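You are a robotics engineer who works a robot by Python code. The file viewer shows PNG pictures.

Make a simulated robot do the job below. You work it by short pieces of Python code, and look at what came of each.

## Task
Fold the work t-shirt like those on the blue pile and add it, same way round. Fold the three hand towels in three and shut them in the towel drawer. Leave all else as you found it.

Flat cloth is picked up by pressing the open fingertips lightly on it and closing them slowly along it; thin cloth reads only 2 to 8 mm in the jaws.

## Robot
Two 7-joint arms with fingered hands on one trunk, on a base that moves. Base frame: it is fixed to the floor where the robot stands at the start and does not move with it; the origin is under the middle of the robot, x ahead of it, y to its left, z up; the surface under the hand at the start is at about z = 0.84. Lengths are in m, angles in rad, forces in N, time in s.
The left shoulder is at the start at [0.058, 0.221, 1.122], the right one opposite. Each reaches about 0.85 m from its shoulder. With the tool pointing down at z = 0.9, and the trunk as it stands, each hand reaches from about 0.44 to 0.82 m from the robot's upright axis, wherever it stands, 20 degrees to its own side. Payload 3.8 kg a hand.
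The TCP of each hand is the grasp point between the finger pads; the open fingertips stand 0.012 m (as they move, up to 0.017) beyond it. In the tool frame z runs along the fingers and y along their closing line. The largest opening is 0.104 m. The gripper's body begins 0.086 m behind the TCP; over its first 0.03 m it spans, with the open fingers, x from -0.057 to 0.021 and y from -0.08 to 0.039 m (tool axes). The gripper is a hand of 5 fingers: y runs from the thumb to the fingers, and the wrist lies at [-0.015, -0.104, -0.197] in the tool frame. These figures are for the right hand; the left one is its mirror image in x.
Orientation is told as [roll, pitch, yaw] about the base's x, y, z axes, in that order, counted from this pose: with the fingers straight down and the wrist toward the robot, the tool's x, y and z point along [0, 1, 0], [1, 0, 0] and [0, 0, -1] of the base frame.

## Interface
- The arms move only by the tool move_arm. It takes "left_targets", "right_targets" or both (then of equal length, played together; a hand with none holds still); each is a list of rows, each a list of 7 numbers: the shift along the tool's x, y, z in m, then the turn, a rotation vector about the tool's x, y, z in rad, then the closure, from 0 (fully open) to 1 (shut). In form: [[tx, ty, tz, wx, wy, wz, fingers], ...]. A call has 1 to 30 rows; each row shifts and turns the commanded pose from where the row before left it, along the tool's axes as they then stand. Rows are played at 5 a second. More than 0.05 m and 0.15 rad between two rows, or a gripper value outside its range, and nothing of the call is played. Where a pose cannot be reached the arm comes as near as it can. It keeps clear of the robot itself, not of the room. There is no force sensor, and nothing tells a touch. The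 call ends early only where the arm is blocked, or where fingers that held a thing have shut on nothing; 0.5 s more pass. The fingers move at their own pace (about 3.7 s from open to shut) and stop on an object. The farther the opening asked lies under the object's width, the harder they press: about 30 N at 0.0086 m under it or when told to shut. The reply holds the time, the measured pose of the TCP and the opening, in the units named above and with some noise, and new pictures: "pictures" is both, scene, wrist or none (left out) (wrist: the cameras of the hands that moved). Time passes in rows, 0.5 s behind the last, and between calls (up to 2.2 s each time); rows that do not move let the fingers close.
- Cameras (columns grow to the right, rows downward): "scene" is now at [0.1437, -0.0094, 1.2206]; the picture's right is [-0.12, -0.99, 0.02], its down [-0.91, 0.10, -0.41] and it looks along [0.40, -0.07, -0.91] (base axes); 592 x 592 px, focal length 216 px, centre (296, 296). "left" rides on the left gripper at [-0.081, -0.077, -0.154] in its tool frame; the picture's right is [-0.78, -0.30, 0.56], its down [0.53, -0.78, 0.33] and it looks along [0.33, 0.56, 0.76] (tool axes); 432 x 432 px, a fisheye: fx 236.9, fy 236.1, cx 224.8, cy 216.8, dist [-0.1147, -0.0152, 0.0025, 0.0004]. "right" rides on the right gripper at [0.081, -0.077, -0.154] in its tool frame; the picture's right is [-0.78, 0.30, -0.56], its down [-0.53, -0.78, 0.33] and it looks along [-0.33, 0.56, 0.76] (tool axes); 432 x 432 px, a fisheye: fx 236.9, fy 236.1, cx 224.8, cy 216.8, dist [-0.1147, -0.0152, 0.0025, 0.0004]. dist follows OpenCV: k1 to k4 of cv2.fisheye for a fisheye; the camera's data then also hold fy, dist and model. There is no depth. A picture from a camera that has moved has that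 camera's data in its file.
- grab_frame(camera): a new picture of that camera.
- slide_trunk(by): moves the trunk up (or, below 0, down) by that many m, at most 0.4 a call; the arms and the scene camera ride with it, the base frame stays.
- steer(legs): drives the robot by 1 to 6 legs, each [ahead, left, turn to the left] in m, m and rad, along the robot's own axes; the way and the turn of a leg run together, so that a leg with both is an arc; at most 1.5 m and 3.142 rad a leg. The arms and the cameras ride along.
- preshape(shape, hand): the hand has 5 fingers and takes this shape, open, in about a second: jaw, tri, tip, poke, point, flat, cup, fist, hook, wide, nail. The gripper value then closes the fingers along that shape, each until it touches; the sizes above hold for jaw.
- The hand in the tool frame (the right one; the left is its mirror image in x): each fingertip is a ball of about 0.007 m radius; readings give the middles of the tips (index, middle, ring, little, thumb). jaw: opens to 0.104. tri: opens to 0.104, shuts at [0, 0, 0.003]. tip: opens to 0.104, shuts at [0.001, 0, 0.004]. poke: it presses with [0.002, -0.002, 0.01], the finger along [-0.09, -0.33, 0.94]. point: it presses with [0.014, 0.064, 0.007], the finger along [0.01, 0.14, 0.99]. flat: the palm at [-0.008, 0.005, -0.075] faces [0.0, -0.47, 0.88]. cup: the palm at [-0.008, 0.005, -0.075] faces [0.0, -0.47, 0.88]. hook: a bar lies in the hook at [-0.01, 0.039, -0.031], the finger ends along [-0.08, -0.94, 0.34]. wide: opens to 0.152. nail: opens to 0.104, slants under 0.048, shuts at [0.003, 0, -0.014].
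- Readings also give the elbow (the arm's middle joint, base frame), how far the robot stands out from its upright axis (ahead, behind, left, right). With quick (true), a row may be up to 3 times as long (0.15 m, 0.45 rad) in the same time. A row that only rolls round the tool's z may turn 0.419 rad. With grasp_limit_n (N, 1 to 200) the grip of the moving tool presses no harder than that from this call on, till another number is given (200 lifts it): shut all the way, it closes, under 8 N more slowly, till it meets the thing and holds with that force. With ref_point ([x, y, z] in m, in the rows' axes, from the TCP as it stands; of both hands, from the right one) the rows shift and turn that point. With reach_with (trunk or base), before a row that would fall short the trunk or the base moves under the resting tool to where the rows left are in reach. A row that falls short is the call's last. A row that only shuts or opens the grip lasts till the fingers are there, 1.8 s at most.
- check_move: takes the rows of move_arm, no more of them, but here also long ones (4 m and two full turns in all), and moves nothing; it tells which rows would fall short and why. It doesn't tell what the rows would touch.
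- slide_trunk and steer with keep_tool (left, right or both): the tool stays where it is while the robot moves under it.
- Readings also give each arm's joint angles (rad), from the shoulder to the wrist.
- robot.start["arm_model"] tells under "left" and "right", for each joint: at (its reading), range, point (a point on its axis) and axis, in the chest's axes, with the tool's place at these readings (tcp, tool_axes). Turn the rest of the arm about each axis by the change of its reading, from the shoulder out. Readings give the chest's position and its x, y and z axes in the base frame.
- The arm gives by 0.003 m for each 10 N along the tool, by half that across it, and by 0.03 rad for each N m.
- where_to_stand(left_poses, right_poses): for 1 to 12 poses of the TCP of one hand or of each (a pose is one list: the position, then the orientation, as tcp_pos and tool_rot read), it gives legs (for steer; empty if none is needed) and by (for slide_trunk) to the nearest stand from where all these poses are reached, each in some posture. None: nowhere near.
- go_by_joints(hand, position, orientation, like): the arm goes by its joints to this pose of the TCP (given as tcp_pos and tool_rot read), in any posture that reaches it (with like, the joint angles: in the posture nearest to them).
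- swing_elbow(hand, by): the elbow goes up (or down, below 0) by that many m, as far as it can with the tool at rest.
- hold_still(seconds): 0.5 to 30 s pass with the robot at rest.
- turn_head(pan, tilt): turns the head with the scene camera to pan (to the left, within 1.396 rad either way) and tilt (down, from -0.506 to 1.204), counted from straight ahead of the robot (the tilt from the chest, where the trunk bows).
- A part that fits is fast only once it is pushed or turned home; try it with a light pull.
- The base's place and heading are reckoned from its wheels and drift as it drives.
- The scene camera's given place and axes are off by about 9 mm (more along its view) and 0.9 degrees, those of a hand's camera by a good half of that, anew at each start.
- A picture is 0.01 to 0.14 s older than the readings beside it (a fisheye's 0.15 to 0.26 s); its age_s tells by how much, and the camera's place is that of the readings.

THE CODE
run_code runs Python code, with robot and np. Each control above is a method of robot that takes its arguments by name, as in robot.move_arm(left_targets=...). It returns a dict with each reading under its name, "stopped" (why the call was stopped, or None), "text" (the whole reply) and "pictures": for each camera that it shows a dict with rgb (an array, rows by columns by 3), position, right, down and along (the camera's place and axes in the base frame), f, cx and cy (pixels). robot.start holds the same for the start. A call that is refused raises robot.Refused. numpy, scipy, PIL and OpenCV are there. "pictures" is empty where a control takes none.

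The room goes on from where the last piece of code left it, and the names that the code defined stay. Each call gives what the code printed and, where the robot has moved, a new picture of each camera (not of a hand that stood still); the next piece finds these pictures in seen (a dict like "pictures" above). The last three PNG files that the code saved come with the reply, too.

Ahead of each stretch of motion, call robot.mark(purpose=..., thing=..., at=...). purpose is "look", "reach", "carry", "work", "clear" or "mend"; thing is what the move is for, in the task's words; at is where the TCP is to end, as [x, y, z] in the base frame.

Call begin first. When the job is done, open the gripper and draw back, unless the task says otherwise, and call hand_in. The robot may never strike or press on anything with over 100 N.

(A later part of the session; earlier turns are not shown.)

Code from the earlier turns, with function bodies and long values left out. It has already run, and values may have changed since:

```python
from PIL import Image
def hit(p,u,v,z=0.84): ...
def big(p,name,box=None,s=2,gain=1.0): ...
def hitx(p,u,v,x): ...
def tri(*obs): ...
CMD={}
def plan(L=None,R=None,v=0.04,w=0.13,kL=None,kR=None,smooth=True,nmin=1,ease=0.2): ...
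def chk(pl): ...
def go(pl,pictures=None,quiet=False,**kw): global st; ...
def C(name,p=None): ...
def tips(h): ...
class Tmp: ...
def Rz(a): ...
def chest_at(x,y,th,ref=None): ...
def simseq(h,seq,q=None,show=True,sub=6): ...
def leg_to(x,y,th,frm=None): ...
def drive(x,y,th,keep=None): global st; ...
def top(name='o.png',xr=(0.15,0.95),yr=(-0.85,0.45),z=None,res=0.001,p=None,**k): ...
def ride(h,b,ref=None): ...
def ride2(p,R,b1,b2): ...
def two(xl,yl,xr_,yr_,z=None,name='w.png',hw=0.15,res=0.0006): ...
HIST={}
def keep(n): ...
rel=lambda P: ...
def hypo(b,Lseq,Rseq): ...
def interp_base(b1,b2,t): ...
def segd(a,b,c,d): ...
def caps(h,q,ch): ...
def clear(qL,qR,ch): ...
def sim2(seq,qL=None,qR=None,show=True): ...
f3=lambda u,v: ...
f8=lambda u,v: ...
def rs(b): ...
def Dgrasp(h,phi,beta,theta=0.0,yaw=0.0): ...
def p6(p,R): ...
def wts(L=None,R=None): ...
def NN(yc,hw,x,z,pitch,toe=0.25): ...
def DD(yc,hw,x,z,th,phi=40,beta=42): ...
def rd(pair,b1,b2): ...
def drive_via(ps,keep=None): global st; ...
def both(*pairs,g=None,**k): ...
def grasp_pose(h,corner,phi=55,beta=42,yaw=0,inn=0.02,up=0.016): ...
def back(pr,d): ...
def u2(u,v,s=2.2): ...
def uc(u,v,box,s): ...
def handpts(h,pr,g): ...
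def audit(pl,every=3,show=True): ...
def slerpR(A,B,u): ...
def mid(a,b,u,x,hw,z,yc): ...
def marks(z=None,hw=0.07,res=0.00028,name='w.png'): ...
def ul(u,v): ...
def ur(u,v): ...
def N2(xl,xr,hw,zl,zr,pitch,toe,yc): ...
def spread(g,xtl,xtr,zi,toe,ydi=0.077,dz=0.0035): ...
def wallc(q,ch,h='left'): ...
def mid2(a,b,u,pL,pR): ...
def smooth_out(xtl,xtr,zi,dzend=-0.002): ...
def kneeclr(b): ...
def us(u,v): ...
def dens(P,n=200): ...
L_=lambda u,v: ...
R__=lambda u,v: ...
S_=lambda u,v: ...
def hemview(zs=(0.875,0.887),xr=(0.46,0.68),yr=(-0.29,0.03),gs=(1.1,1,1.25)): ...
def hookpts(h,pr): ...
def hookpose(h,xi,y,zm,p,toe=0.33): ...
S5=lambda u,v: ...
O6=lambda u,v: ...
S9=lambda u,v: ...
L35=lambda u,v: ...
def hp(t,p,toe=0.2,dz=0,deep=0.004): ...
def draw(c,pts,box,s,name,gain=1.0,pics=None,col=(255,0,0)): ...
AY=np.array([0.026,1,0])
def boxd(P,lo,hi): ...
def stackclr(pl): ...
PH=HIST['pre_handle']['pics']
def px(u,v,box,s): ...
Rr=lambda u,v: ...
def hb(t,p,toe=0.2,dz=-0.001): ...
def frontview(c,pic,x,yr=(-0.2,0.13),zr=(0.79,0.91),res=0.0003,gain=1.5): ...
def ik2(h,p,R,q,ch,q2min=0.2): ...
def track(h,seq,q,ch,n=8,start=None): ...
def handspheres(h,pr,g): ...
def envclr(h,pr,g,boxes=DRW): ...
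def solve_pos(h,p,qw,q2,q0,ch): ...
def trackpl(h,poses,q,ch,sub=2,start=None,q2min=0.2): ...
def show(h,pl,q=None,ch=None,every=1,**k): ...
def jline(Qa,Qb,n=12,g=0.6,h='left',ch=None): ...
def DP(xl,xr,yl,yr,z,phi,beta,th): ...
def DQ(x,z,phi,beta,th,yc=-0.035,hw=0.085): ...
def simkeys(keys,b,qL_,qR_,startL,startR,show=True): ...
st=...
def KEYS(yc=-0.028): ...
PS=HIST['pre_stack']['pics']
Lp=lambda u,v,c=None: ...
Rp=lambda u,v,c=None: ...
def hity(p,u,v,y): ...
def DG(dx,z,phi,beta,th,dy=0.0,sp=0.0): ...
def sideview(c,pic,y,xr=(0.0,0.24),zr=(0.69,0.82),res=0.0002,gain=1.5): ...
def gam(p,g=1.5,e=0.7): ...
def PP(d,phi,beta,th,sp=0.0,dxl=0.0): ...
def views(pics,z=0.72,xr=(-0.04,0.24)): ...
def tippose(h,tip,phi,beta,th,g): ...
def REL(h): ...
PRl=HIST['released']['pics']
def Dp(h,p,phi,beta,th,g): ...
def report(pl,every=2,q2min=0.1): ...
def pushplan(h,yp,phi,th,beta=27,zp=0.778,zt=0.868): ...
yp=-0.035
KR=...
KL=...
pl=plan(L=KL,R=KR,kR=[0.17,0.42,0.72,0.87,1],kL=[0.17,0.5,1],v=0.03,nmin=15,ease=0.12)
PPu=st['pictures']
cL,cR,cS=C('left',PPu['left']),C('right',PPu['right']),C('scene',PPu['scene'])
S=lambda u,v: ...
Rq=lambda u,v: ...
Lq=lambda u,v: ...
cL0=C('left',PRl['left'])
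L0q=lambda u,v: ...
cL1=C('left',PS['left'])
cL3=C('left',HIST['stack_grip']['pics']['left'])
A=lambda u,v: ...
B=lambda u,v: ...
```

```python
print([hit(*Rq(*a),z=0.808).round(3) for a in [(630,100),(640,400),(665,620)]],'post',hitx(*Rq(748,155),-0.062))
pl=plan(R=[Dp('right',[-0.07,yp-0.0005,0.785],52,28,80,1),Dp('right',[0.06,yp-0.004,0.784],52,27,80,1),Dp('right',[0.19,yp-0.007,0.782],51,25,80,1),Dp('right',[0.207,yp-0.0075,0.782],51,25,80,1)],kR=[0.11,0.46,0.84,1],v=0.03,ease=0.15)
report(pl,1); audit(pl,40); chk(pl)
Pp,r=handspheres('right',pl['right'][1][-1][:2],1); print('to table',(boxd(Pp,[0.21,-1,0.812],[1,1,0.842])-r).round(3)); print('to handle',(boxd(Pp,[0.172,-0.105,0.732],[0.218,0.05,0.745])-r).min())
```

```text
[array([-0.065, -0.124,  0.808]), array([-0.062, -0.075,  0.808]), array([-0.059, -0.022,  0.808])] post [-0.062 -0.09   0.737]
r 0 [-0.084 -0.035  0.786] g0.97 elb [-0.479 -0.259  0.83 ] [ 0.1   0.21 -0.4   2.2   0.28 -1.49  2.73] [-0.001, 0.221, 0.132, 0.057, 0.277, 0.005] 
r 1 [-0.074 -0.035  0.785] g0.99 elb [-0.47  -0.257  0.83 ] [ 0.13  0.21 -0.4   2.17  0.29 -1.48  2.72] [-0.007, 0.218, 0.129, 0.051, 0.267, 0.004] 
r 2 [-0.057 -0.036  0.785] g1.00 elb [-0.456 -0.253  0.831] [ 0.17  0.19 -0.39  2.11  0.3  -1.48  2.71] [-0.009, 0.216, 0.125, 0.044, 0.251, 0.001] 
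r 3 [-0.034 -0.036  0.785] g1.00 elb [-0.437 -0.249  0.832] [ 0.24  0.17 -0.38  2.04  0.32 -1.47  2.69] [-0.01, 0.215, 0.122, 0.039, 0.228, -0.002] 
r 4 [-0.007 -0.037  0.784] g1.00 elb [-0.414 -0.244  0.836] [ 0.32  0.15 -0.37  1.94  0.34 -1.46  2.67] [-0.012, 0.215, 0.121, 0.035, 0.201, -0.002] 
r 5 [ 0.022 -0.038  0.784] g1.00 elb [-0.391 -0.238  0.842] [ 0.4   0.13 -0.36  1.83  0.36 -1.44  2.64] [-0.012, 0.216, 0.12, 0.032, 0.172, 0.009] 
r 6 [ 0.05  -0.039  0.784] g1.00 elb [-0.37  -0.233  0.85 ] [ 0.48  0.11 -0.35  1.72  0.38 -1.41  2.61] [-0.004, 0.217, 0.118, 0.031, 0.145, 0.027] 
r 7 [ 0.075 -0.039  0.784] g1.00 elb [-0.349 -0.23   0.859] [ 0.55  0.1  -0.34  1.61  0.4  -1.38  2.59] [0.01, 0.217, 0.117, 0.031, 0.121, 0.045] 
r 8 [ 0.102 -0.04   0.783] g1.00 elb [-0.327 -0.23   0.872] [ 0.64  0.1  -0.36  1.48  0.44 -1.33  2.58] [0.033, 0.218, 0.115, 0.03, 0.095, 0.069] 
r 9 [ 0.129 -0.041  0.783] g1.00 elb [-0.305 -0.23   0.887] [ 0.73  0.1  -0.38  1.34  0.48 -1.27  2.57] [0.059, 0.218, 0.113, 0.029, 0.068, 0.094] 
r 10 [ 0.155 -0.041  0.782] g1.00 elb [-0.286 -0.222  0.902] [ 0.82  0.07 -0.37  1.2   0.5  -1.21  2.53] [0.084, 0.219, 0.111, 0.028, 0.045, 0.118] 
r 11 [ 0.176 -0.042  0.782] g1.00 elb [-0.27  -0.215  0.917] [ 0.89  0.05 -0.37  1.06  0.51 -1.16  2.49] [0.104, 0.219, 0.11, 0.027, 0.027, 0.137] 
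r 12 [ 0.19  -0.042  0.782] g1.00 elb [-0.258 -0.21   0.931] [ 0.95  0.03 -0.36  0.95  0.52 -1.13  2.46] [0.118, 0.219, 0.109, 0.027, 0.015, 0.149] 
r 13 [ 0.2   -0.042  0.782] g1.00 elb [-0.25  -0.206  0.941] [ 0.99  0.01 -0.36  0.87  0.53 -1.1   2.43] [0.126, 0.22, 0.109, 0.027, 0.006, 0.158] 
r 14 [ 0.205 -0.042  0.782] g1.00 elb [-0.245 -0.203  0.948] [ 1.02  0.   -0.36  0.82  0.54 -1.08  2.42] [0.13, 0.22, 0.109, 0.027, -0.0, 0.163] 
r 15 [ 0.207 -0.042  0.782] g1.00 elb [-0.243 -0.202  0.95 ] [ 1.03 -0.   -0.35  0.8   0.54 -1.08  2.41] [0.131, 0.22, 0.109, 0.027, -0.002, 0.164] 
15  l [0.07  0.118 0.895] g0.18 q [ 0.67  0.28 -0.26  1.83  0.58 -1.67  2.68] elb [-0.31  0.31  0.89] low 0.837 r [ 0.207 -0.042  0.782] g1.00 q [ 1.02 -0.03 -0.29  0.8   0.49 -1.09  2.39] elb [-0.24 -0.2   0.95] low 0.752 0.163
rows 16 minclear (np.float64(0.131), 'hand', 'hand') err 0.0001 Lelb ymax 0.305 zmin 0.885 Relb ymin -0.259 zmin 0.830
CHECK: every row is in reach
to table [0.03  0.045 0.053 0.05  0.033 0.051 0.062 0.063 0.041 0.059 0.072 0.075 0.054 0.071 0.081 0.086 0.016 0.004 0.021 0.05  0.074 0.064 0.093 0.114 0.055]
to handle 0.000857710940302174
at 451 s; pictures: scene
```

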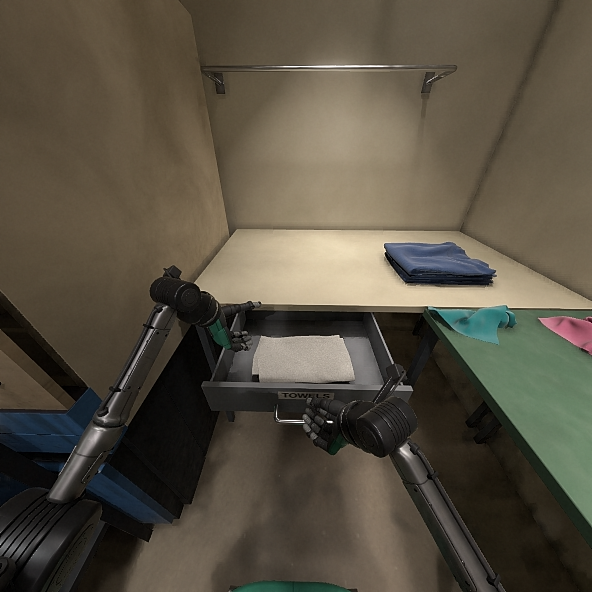

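```python
best=[]
for be in (22,25,28,31):
    for th in (74,77,80,83):
        for z in (0.78,0.783,0.786,0.789):
            Pp,r=handspheres('right',Dp('right',[0.207,yp-0.0075,z],50,be,th,1)[:2],1)
            best.append((round(min((boxd(Pp,[0.21,-1,0.812],[1,1,0.842])-r).min(),(boxd(Pp,[0.172,-0.105,0.732],[0.218,0.05,0.745])-r).min()),4),be,th,z))
best.sort(reverse=True); print(best[:4]); _,be,th,ze=best[0]
pl=plan(R=[Dp('right',[-0.07,yp-0.0005,0.786],52,28,80,1),Dp('right',[0.06,yp-0.004,(0.786+ze)/2],51,(28+be)/2,(80+th)/2,1),Dp('right',[0.19,yp-0.007,ze],50,be,th,1),Dp('right',[0.207,yp-0.0075,ze],50,be,th,1)],kR=[0.11,0.46,0.84,1],v=0.03,ease=0.15)
audit(pl,40)
robot.mark(purpose='work',thing='towel drawer',at=[0.207,yp-0.0075,ze])
if chk(pl):
    go(pl,pictures='both'); keep('shut')
    print(tips('right').round(3),st['right_fingertips'])
    big(gam(st['pictures']['right'],1.5,0.8),'r.png',(100,60,330,400),3); big(st['pictures']['scene'],'s.png',(190,270,430,380),5,1.5)
```

```text
[(np.float64(0.0056), 31, 74, 0.789), (np.float64(0.0055), 28, 74, 0.789), (np.float64(0.0049), 28, 77, 0.789), (np.float64(0.0049), 28, 77, 0.786)]
15  l [0.07  0.118 0.895] g0.18 q [ 0.67  0.28 -0.26  1.83  0.58 -1.67  2.68] elb [-0.31  0.31  0.89] low 0.837 r [ 0.207 -0.042  0.789] g1.00 q [ 0.99 -0.03 -0.33  0.89  0.38 -1.1   2.48] elb [-0.25 -0.19  0.94] low 0.757 0.146
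rows 16 minclear (np.float64(0.127), 'hand', 'hand') err 0.0001 Lelb ymax 0.305 zmin 0.885 Relb ymin -0.259 zmin 0.830
CHECK: every row is in reach
t 455.1 stopped None base [-0.5401, 0.0173, -0.02] chest [-0.5184, 0.0144, 1.1261] out [0.76, 0.36, 0.36, 0.33]
  right [0.2035, -0.041, 0.7888] [0.548, 1.155, -1.803] w 0.0 elb [-0.2512, -0.2021, 0.9411] q [0.997, 0.002, -0.398, 0.904, 0.431, -1.098, 2.512] dev [-0.004  0.002 -0.   ]
[[ 0.21  -0.044  0.785]
 [ 0.197 -0.033  0.781]
 [ 0.184 -0.024  0.781]
 [ 0.164 -0.023  0.779]
 [ 0.206 -0.036  0.793]] [[0.0054, 0.0045, 0.0037], [-0.0112, 0.0045, 0.0034], [-0.0272, 0.0028, -0.0001], [-0.042, 0.0058, -0.0123], [-0.0006, -0.0055, 0.0032]]
at 455 s; pictures: scene, right, r.png, s.png
```

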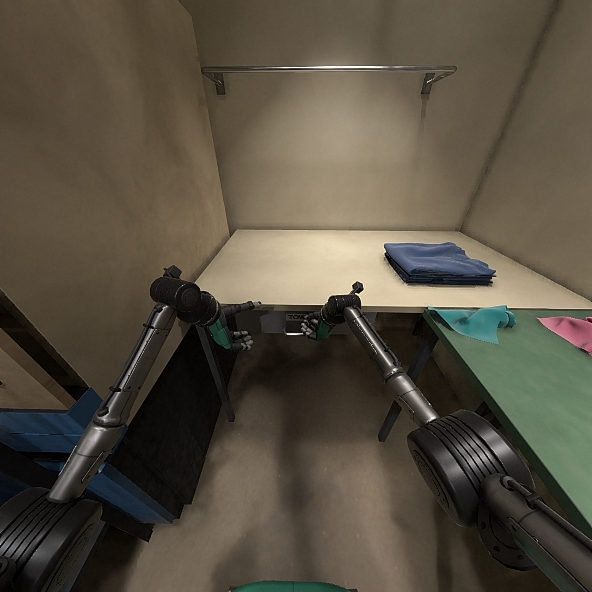

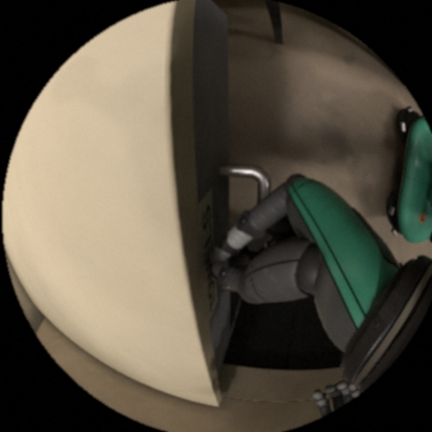

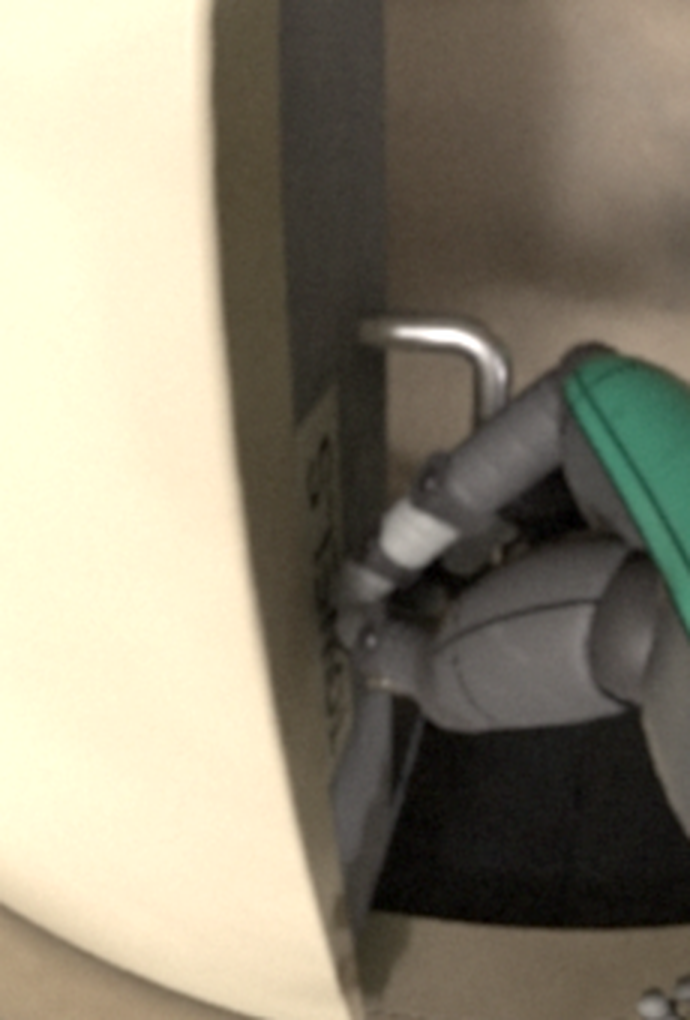

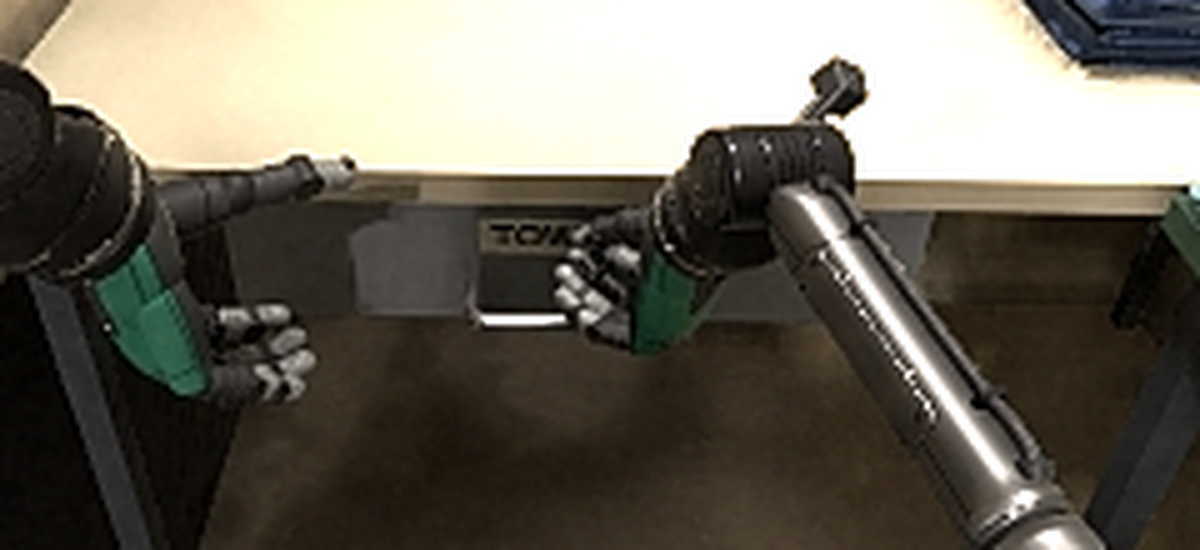

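```python
pl=plan(R=[Dp('right',[0.155,-0.055,0.80],49,29,75,0.8),Dp('right',[0.10,-0.10,0.85],47,27,77,0.4),Dp('right',[0.075,-0.13,0.89],46,26,78,0.0)],kR=[0.25,0.6,1],nmin=17,ease=0.1)
report(pl,4); audit(pl,40)
robot.mark(purpose='clear',thing='towel drawer',at=[0.075,-0.13,0.89])
if chk(pl):
    go(pl,pictures='both'); keep('end')
    ptsB=[np.array([0.178,-0.005,0.7385])+AY*d for d in (-0.08,-0.04,0,0.035)]
    PE=st['pictures']; PE['left']=robot.grab_frame(camera='left')['pictures']['left']
    a=draw('scene',ptsB,(220,295,400,350),6,'a.png',1.5,pics=PE); b=draw('scene',ptsB,(210,295,390,350),6,'a.png',1.5,pics=PH)
    Image.fromarray(np.vstack([a,b])).save('a.png'); big(PE['scene'],'s.png',s=2); big(PE['scene'],'p.png',(365,225,592,375),5,1.2)
```

```text
r 3 [ 0.16  -0.053  0.798] g0.82 elb [-0.289 -0.226  0.901] [ 0.81  0.09 -0.39  1.25  0.43 -1.21  2.58] [0.088, 0.233, 0.114, 0.039, 0.033, 0.126] 
r 7 [ 0.116 -0.083  0.83 ] g0.55 elb [-0.321 -0.254  0.88 ] [ 0.68  0.18 -0.33  1.56  0.47 -1.37  2.64] [0.062, 0.267, 0.094, 0.067, 0.077, 0.102] 
r 11 [ 0.09  -0.111  0.863] g0.28 elb [-0.334 -0.273  0.876] [ 0.63  0.24 -0.26  1.74  0.52 -1.49  2.67] [0.052, 0.298, 0.082, 0.091, 0.105, 0.102] 
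r 15 [ 0.076 -0.128  0.887] g0.03 elb [-0.338 -0.284  0.876] [ 0.62  0.27 -0.21  1.82  0.56 -1.56  2.68] [0.053, 0.319, 0.074, 0.107, 0.121, 0.109] 
r 16 [ 0.075 -0.13   0.89 ] g0.00 elb [-0.338 -0.285  0.877] [ 0.62  0.28 -0.21  1.83  0.57 -1.57  2.68] [0.054, 0.321, 0.074, 0.109, 0.122, 0.11] 
16  l [0.07  0.118 0.895] g0.18 q [ 0.67  0.28 -0.26  1.83  0.58 -1.67  2.68] elb [-0.31  0.31  0.89] low 0.837 r [ 0.075 -0.13   0.89 ] g0.00 q [ 0.62  0.28 -0.21  1.83  0.57 -1.57  2.68] elb [-0.34 -0.28  0.88] low 0.822 0.188
rows 17 minclear (np.float64(0.146), 'hand', 'hand') err 0.0002 Lelb ymax 0.305 zmin 0.885 Relb ymin -0.285 zmin 0.876
CHECK: every row is in reach
t 458.9 stopped None base [-0.5399, 0.0173, -0.02] chest [-0.5172, 0.0141, 1.1265] out [0.63, 0.36, 0.36, 0.36]
  right [0.0746, -0.1292, 0.8899] [0.45, 1.23, -1.951] w 0.0967 elb [-0.3381, -0.281, 0.876] q [0.613, 0.264, -0.202, 1.834, 0.555, -1.581, 2.681] dev [-0.     0.001 -0.   ]
at 459 s; pictures: scene, right, a.png, s.png, p.png
```

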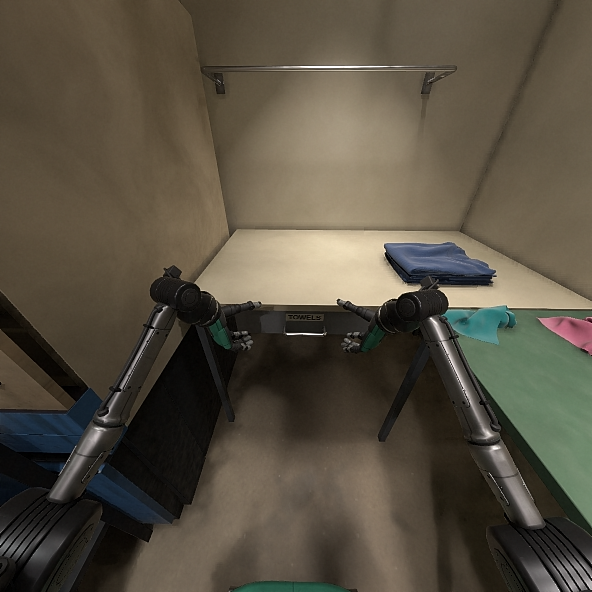

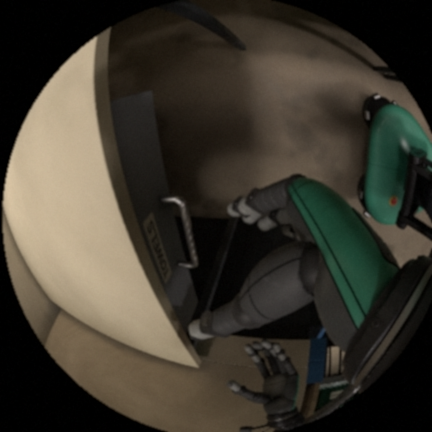

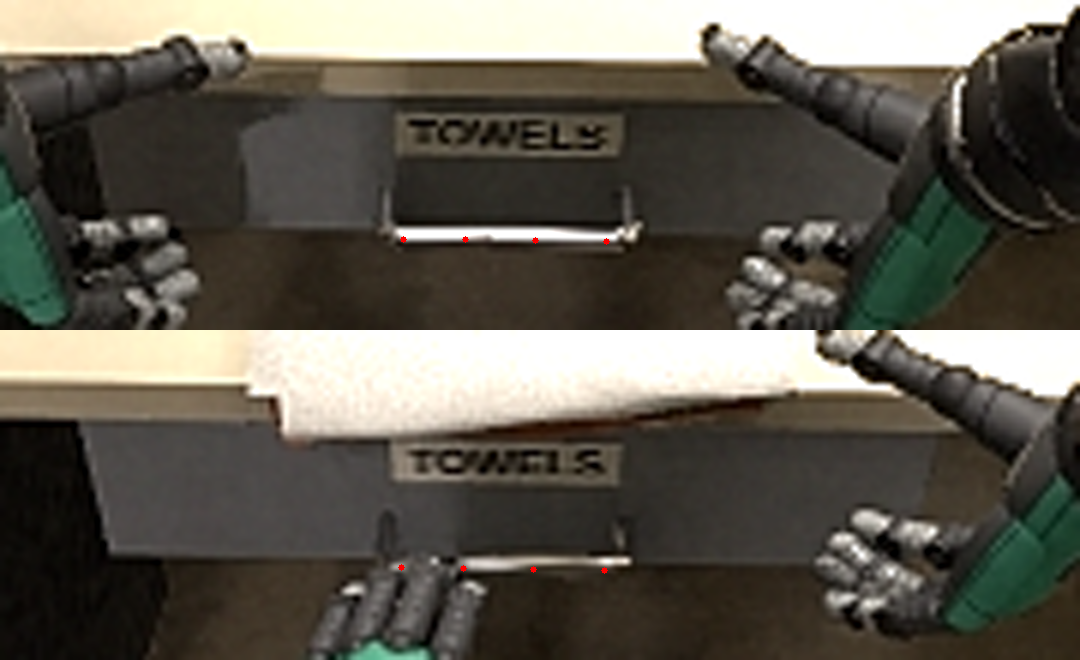

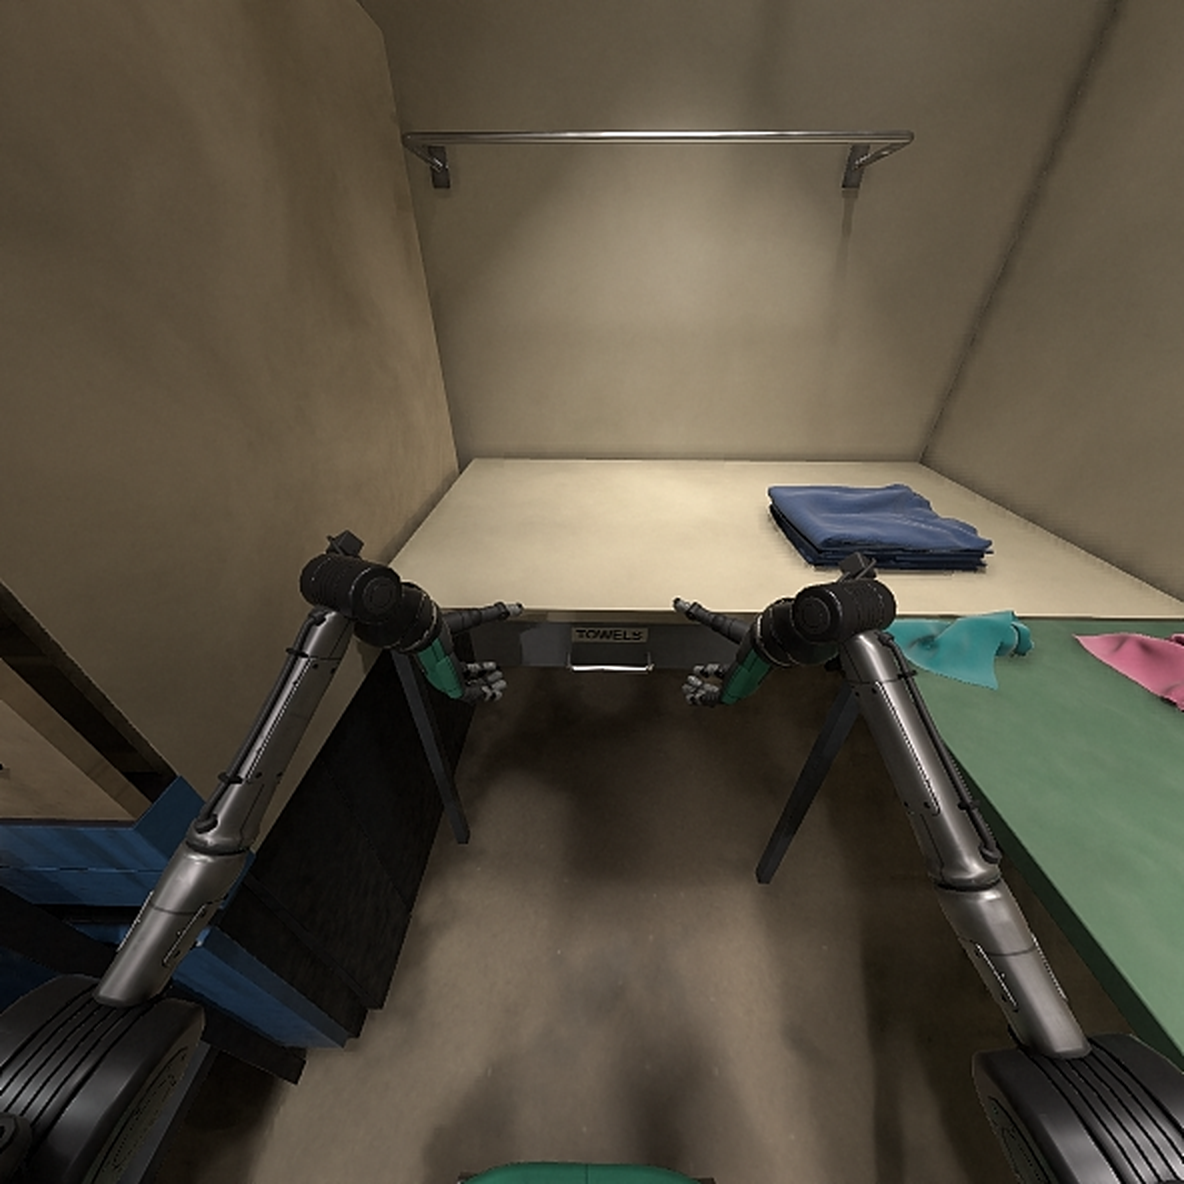

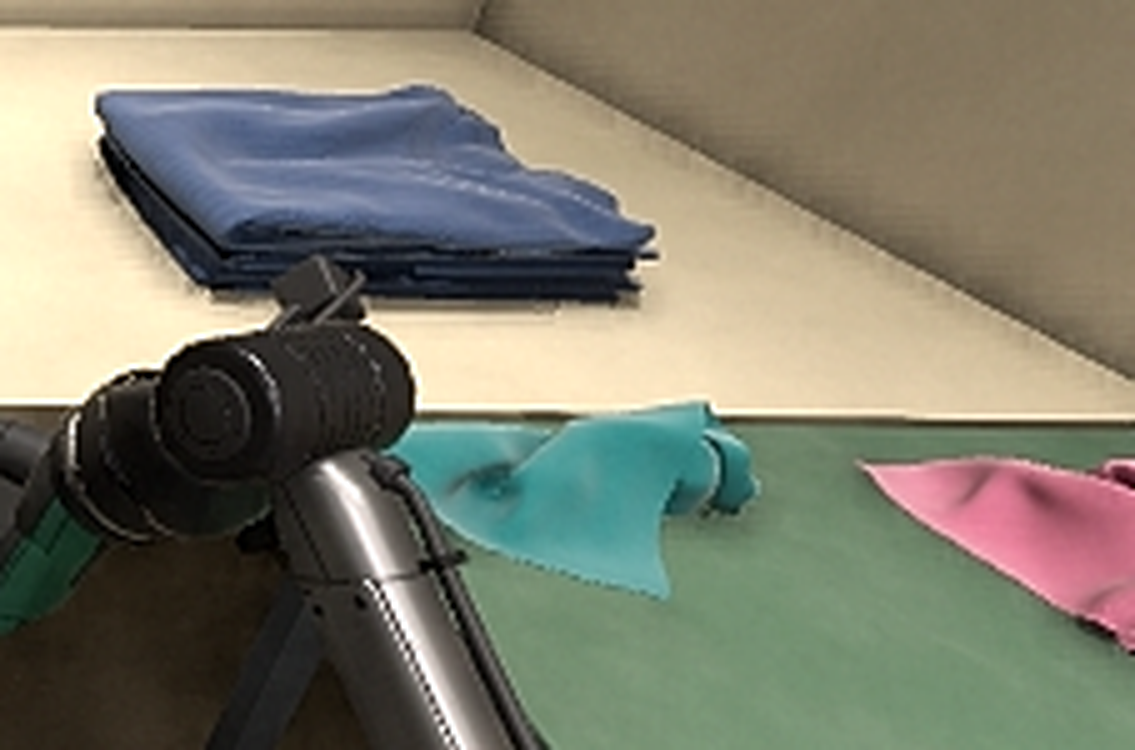

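Request:
hand_in()

```text
Handed in.
```

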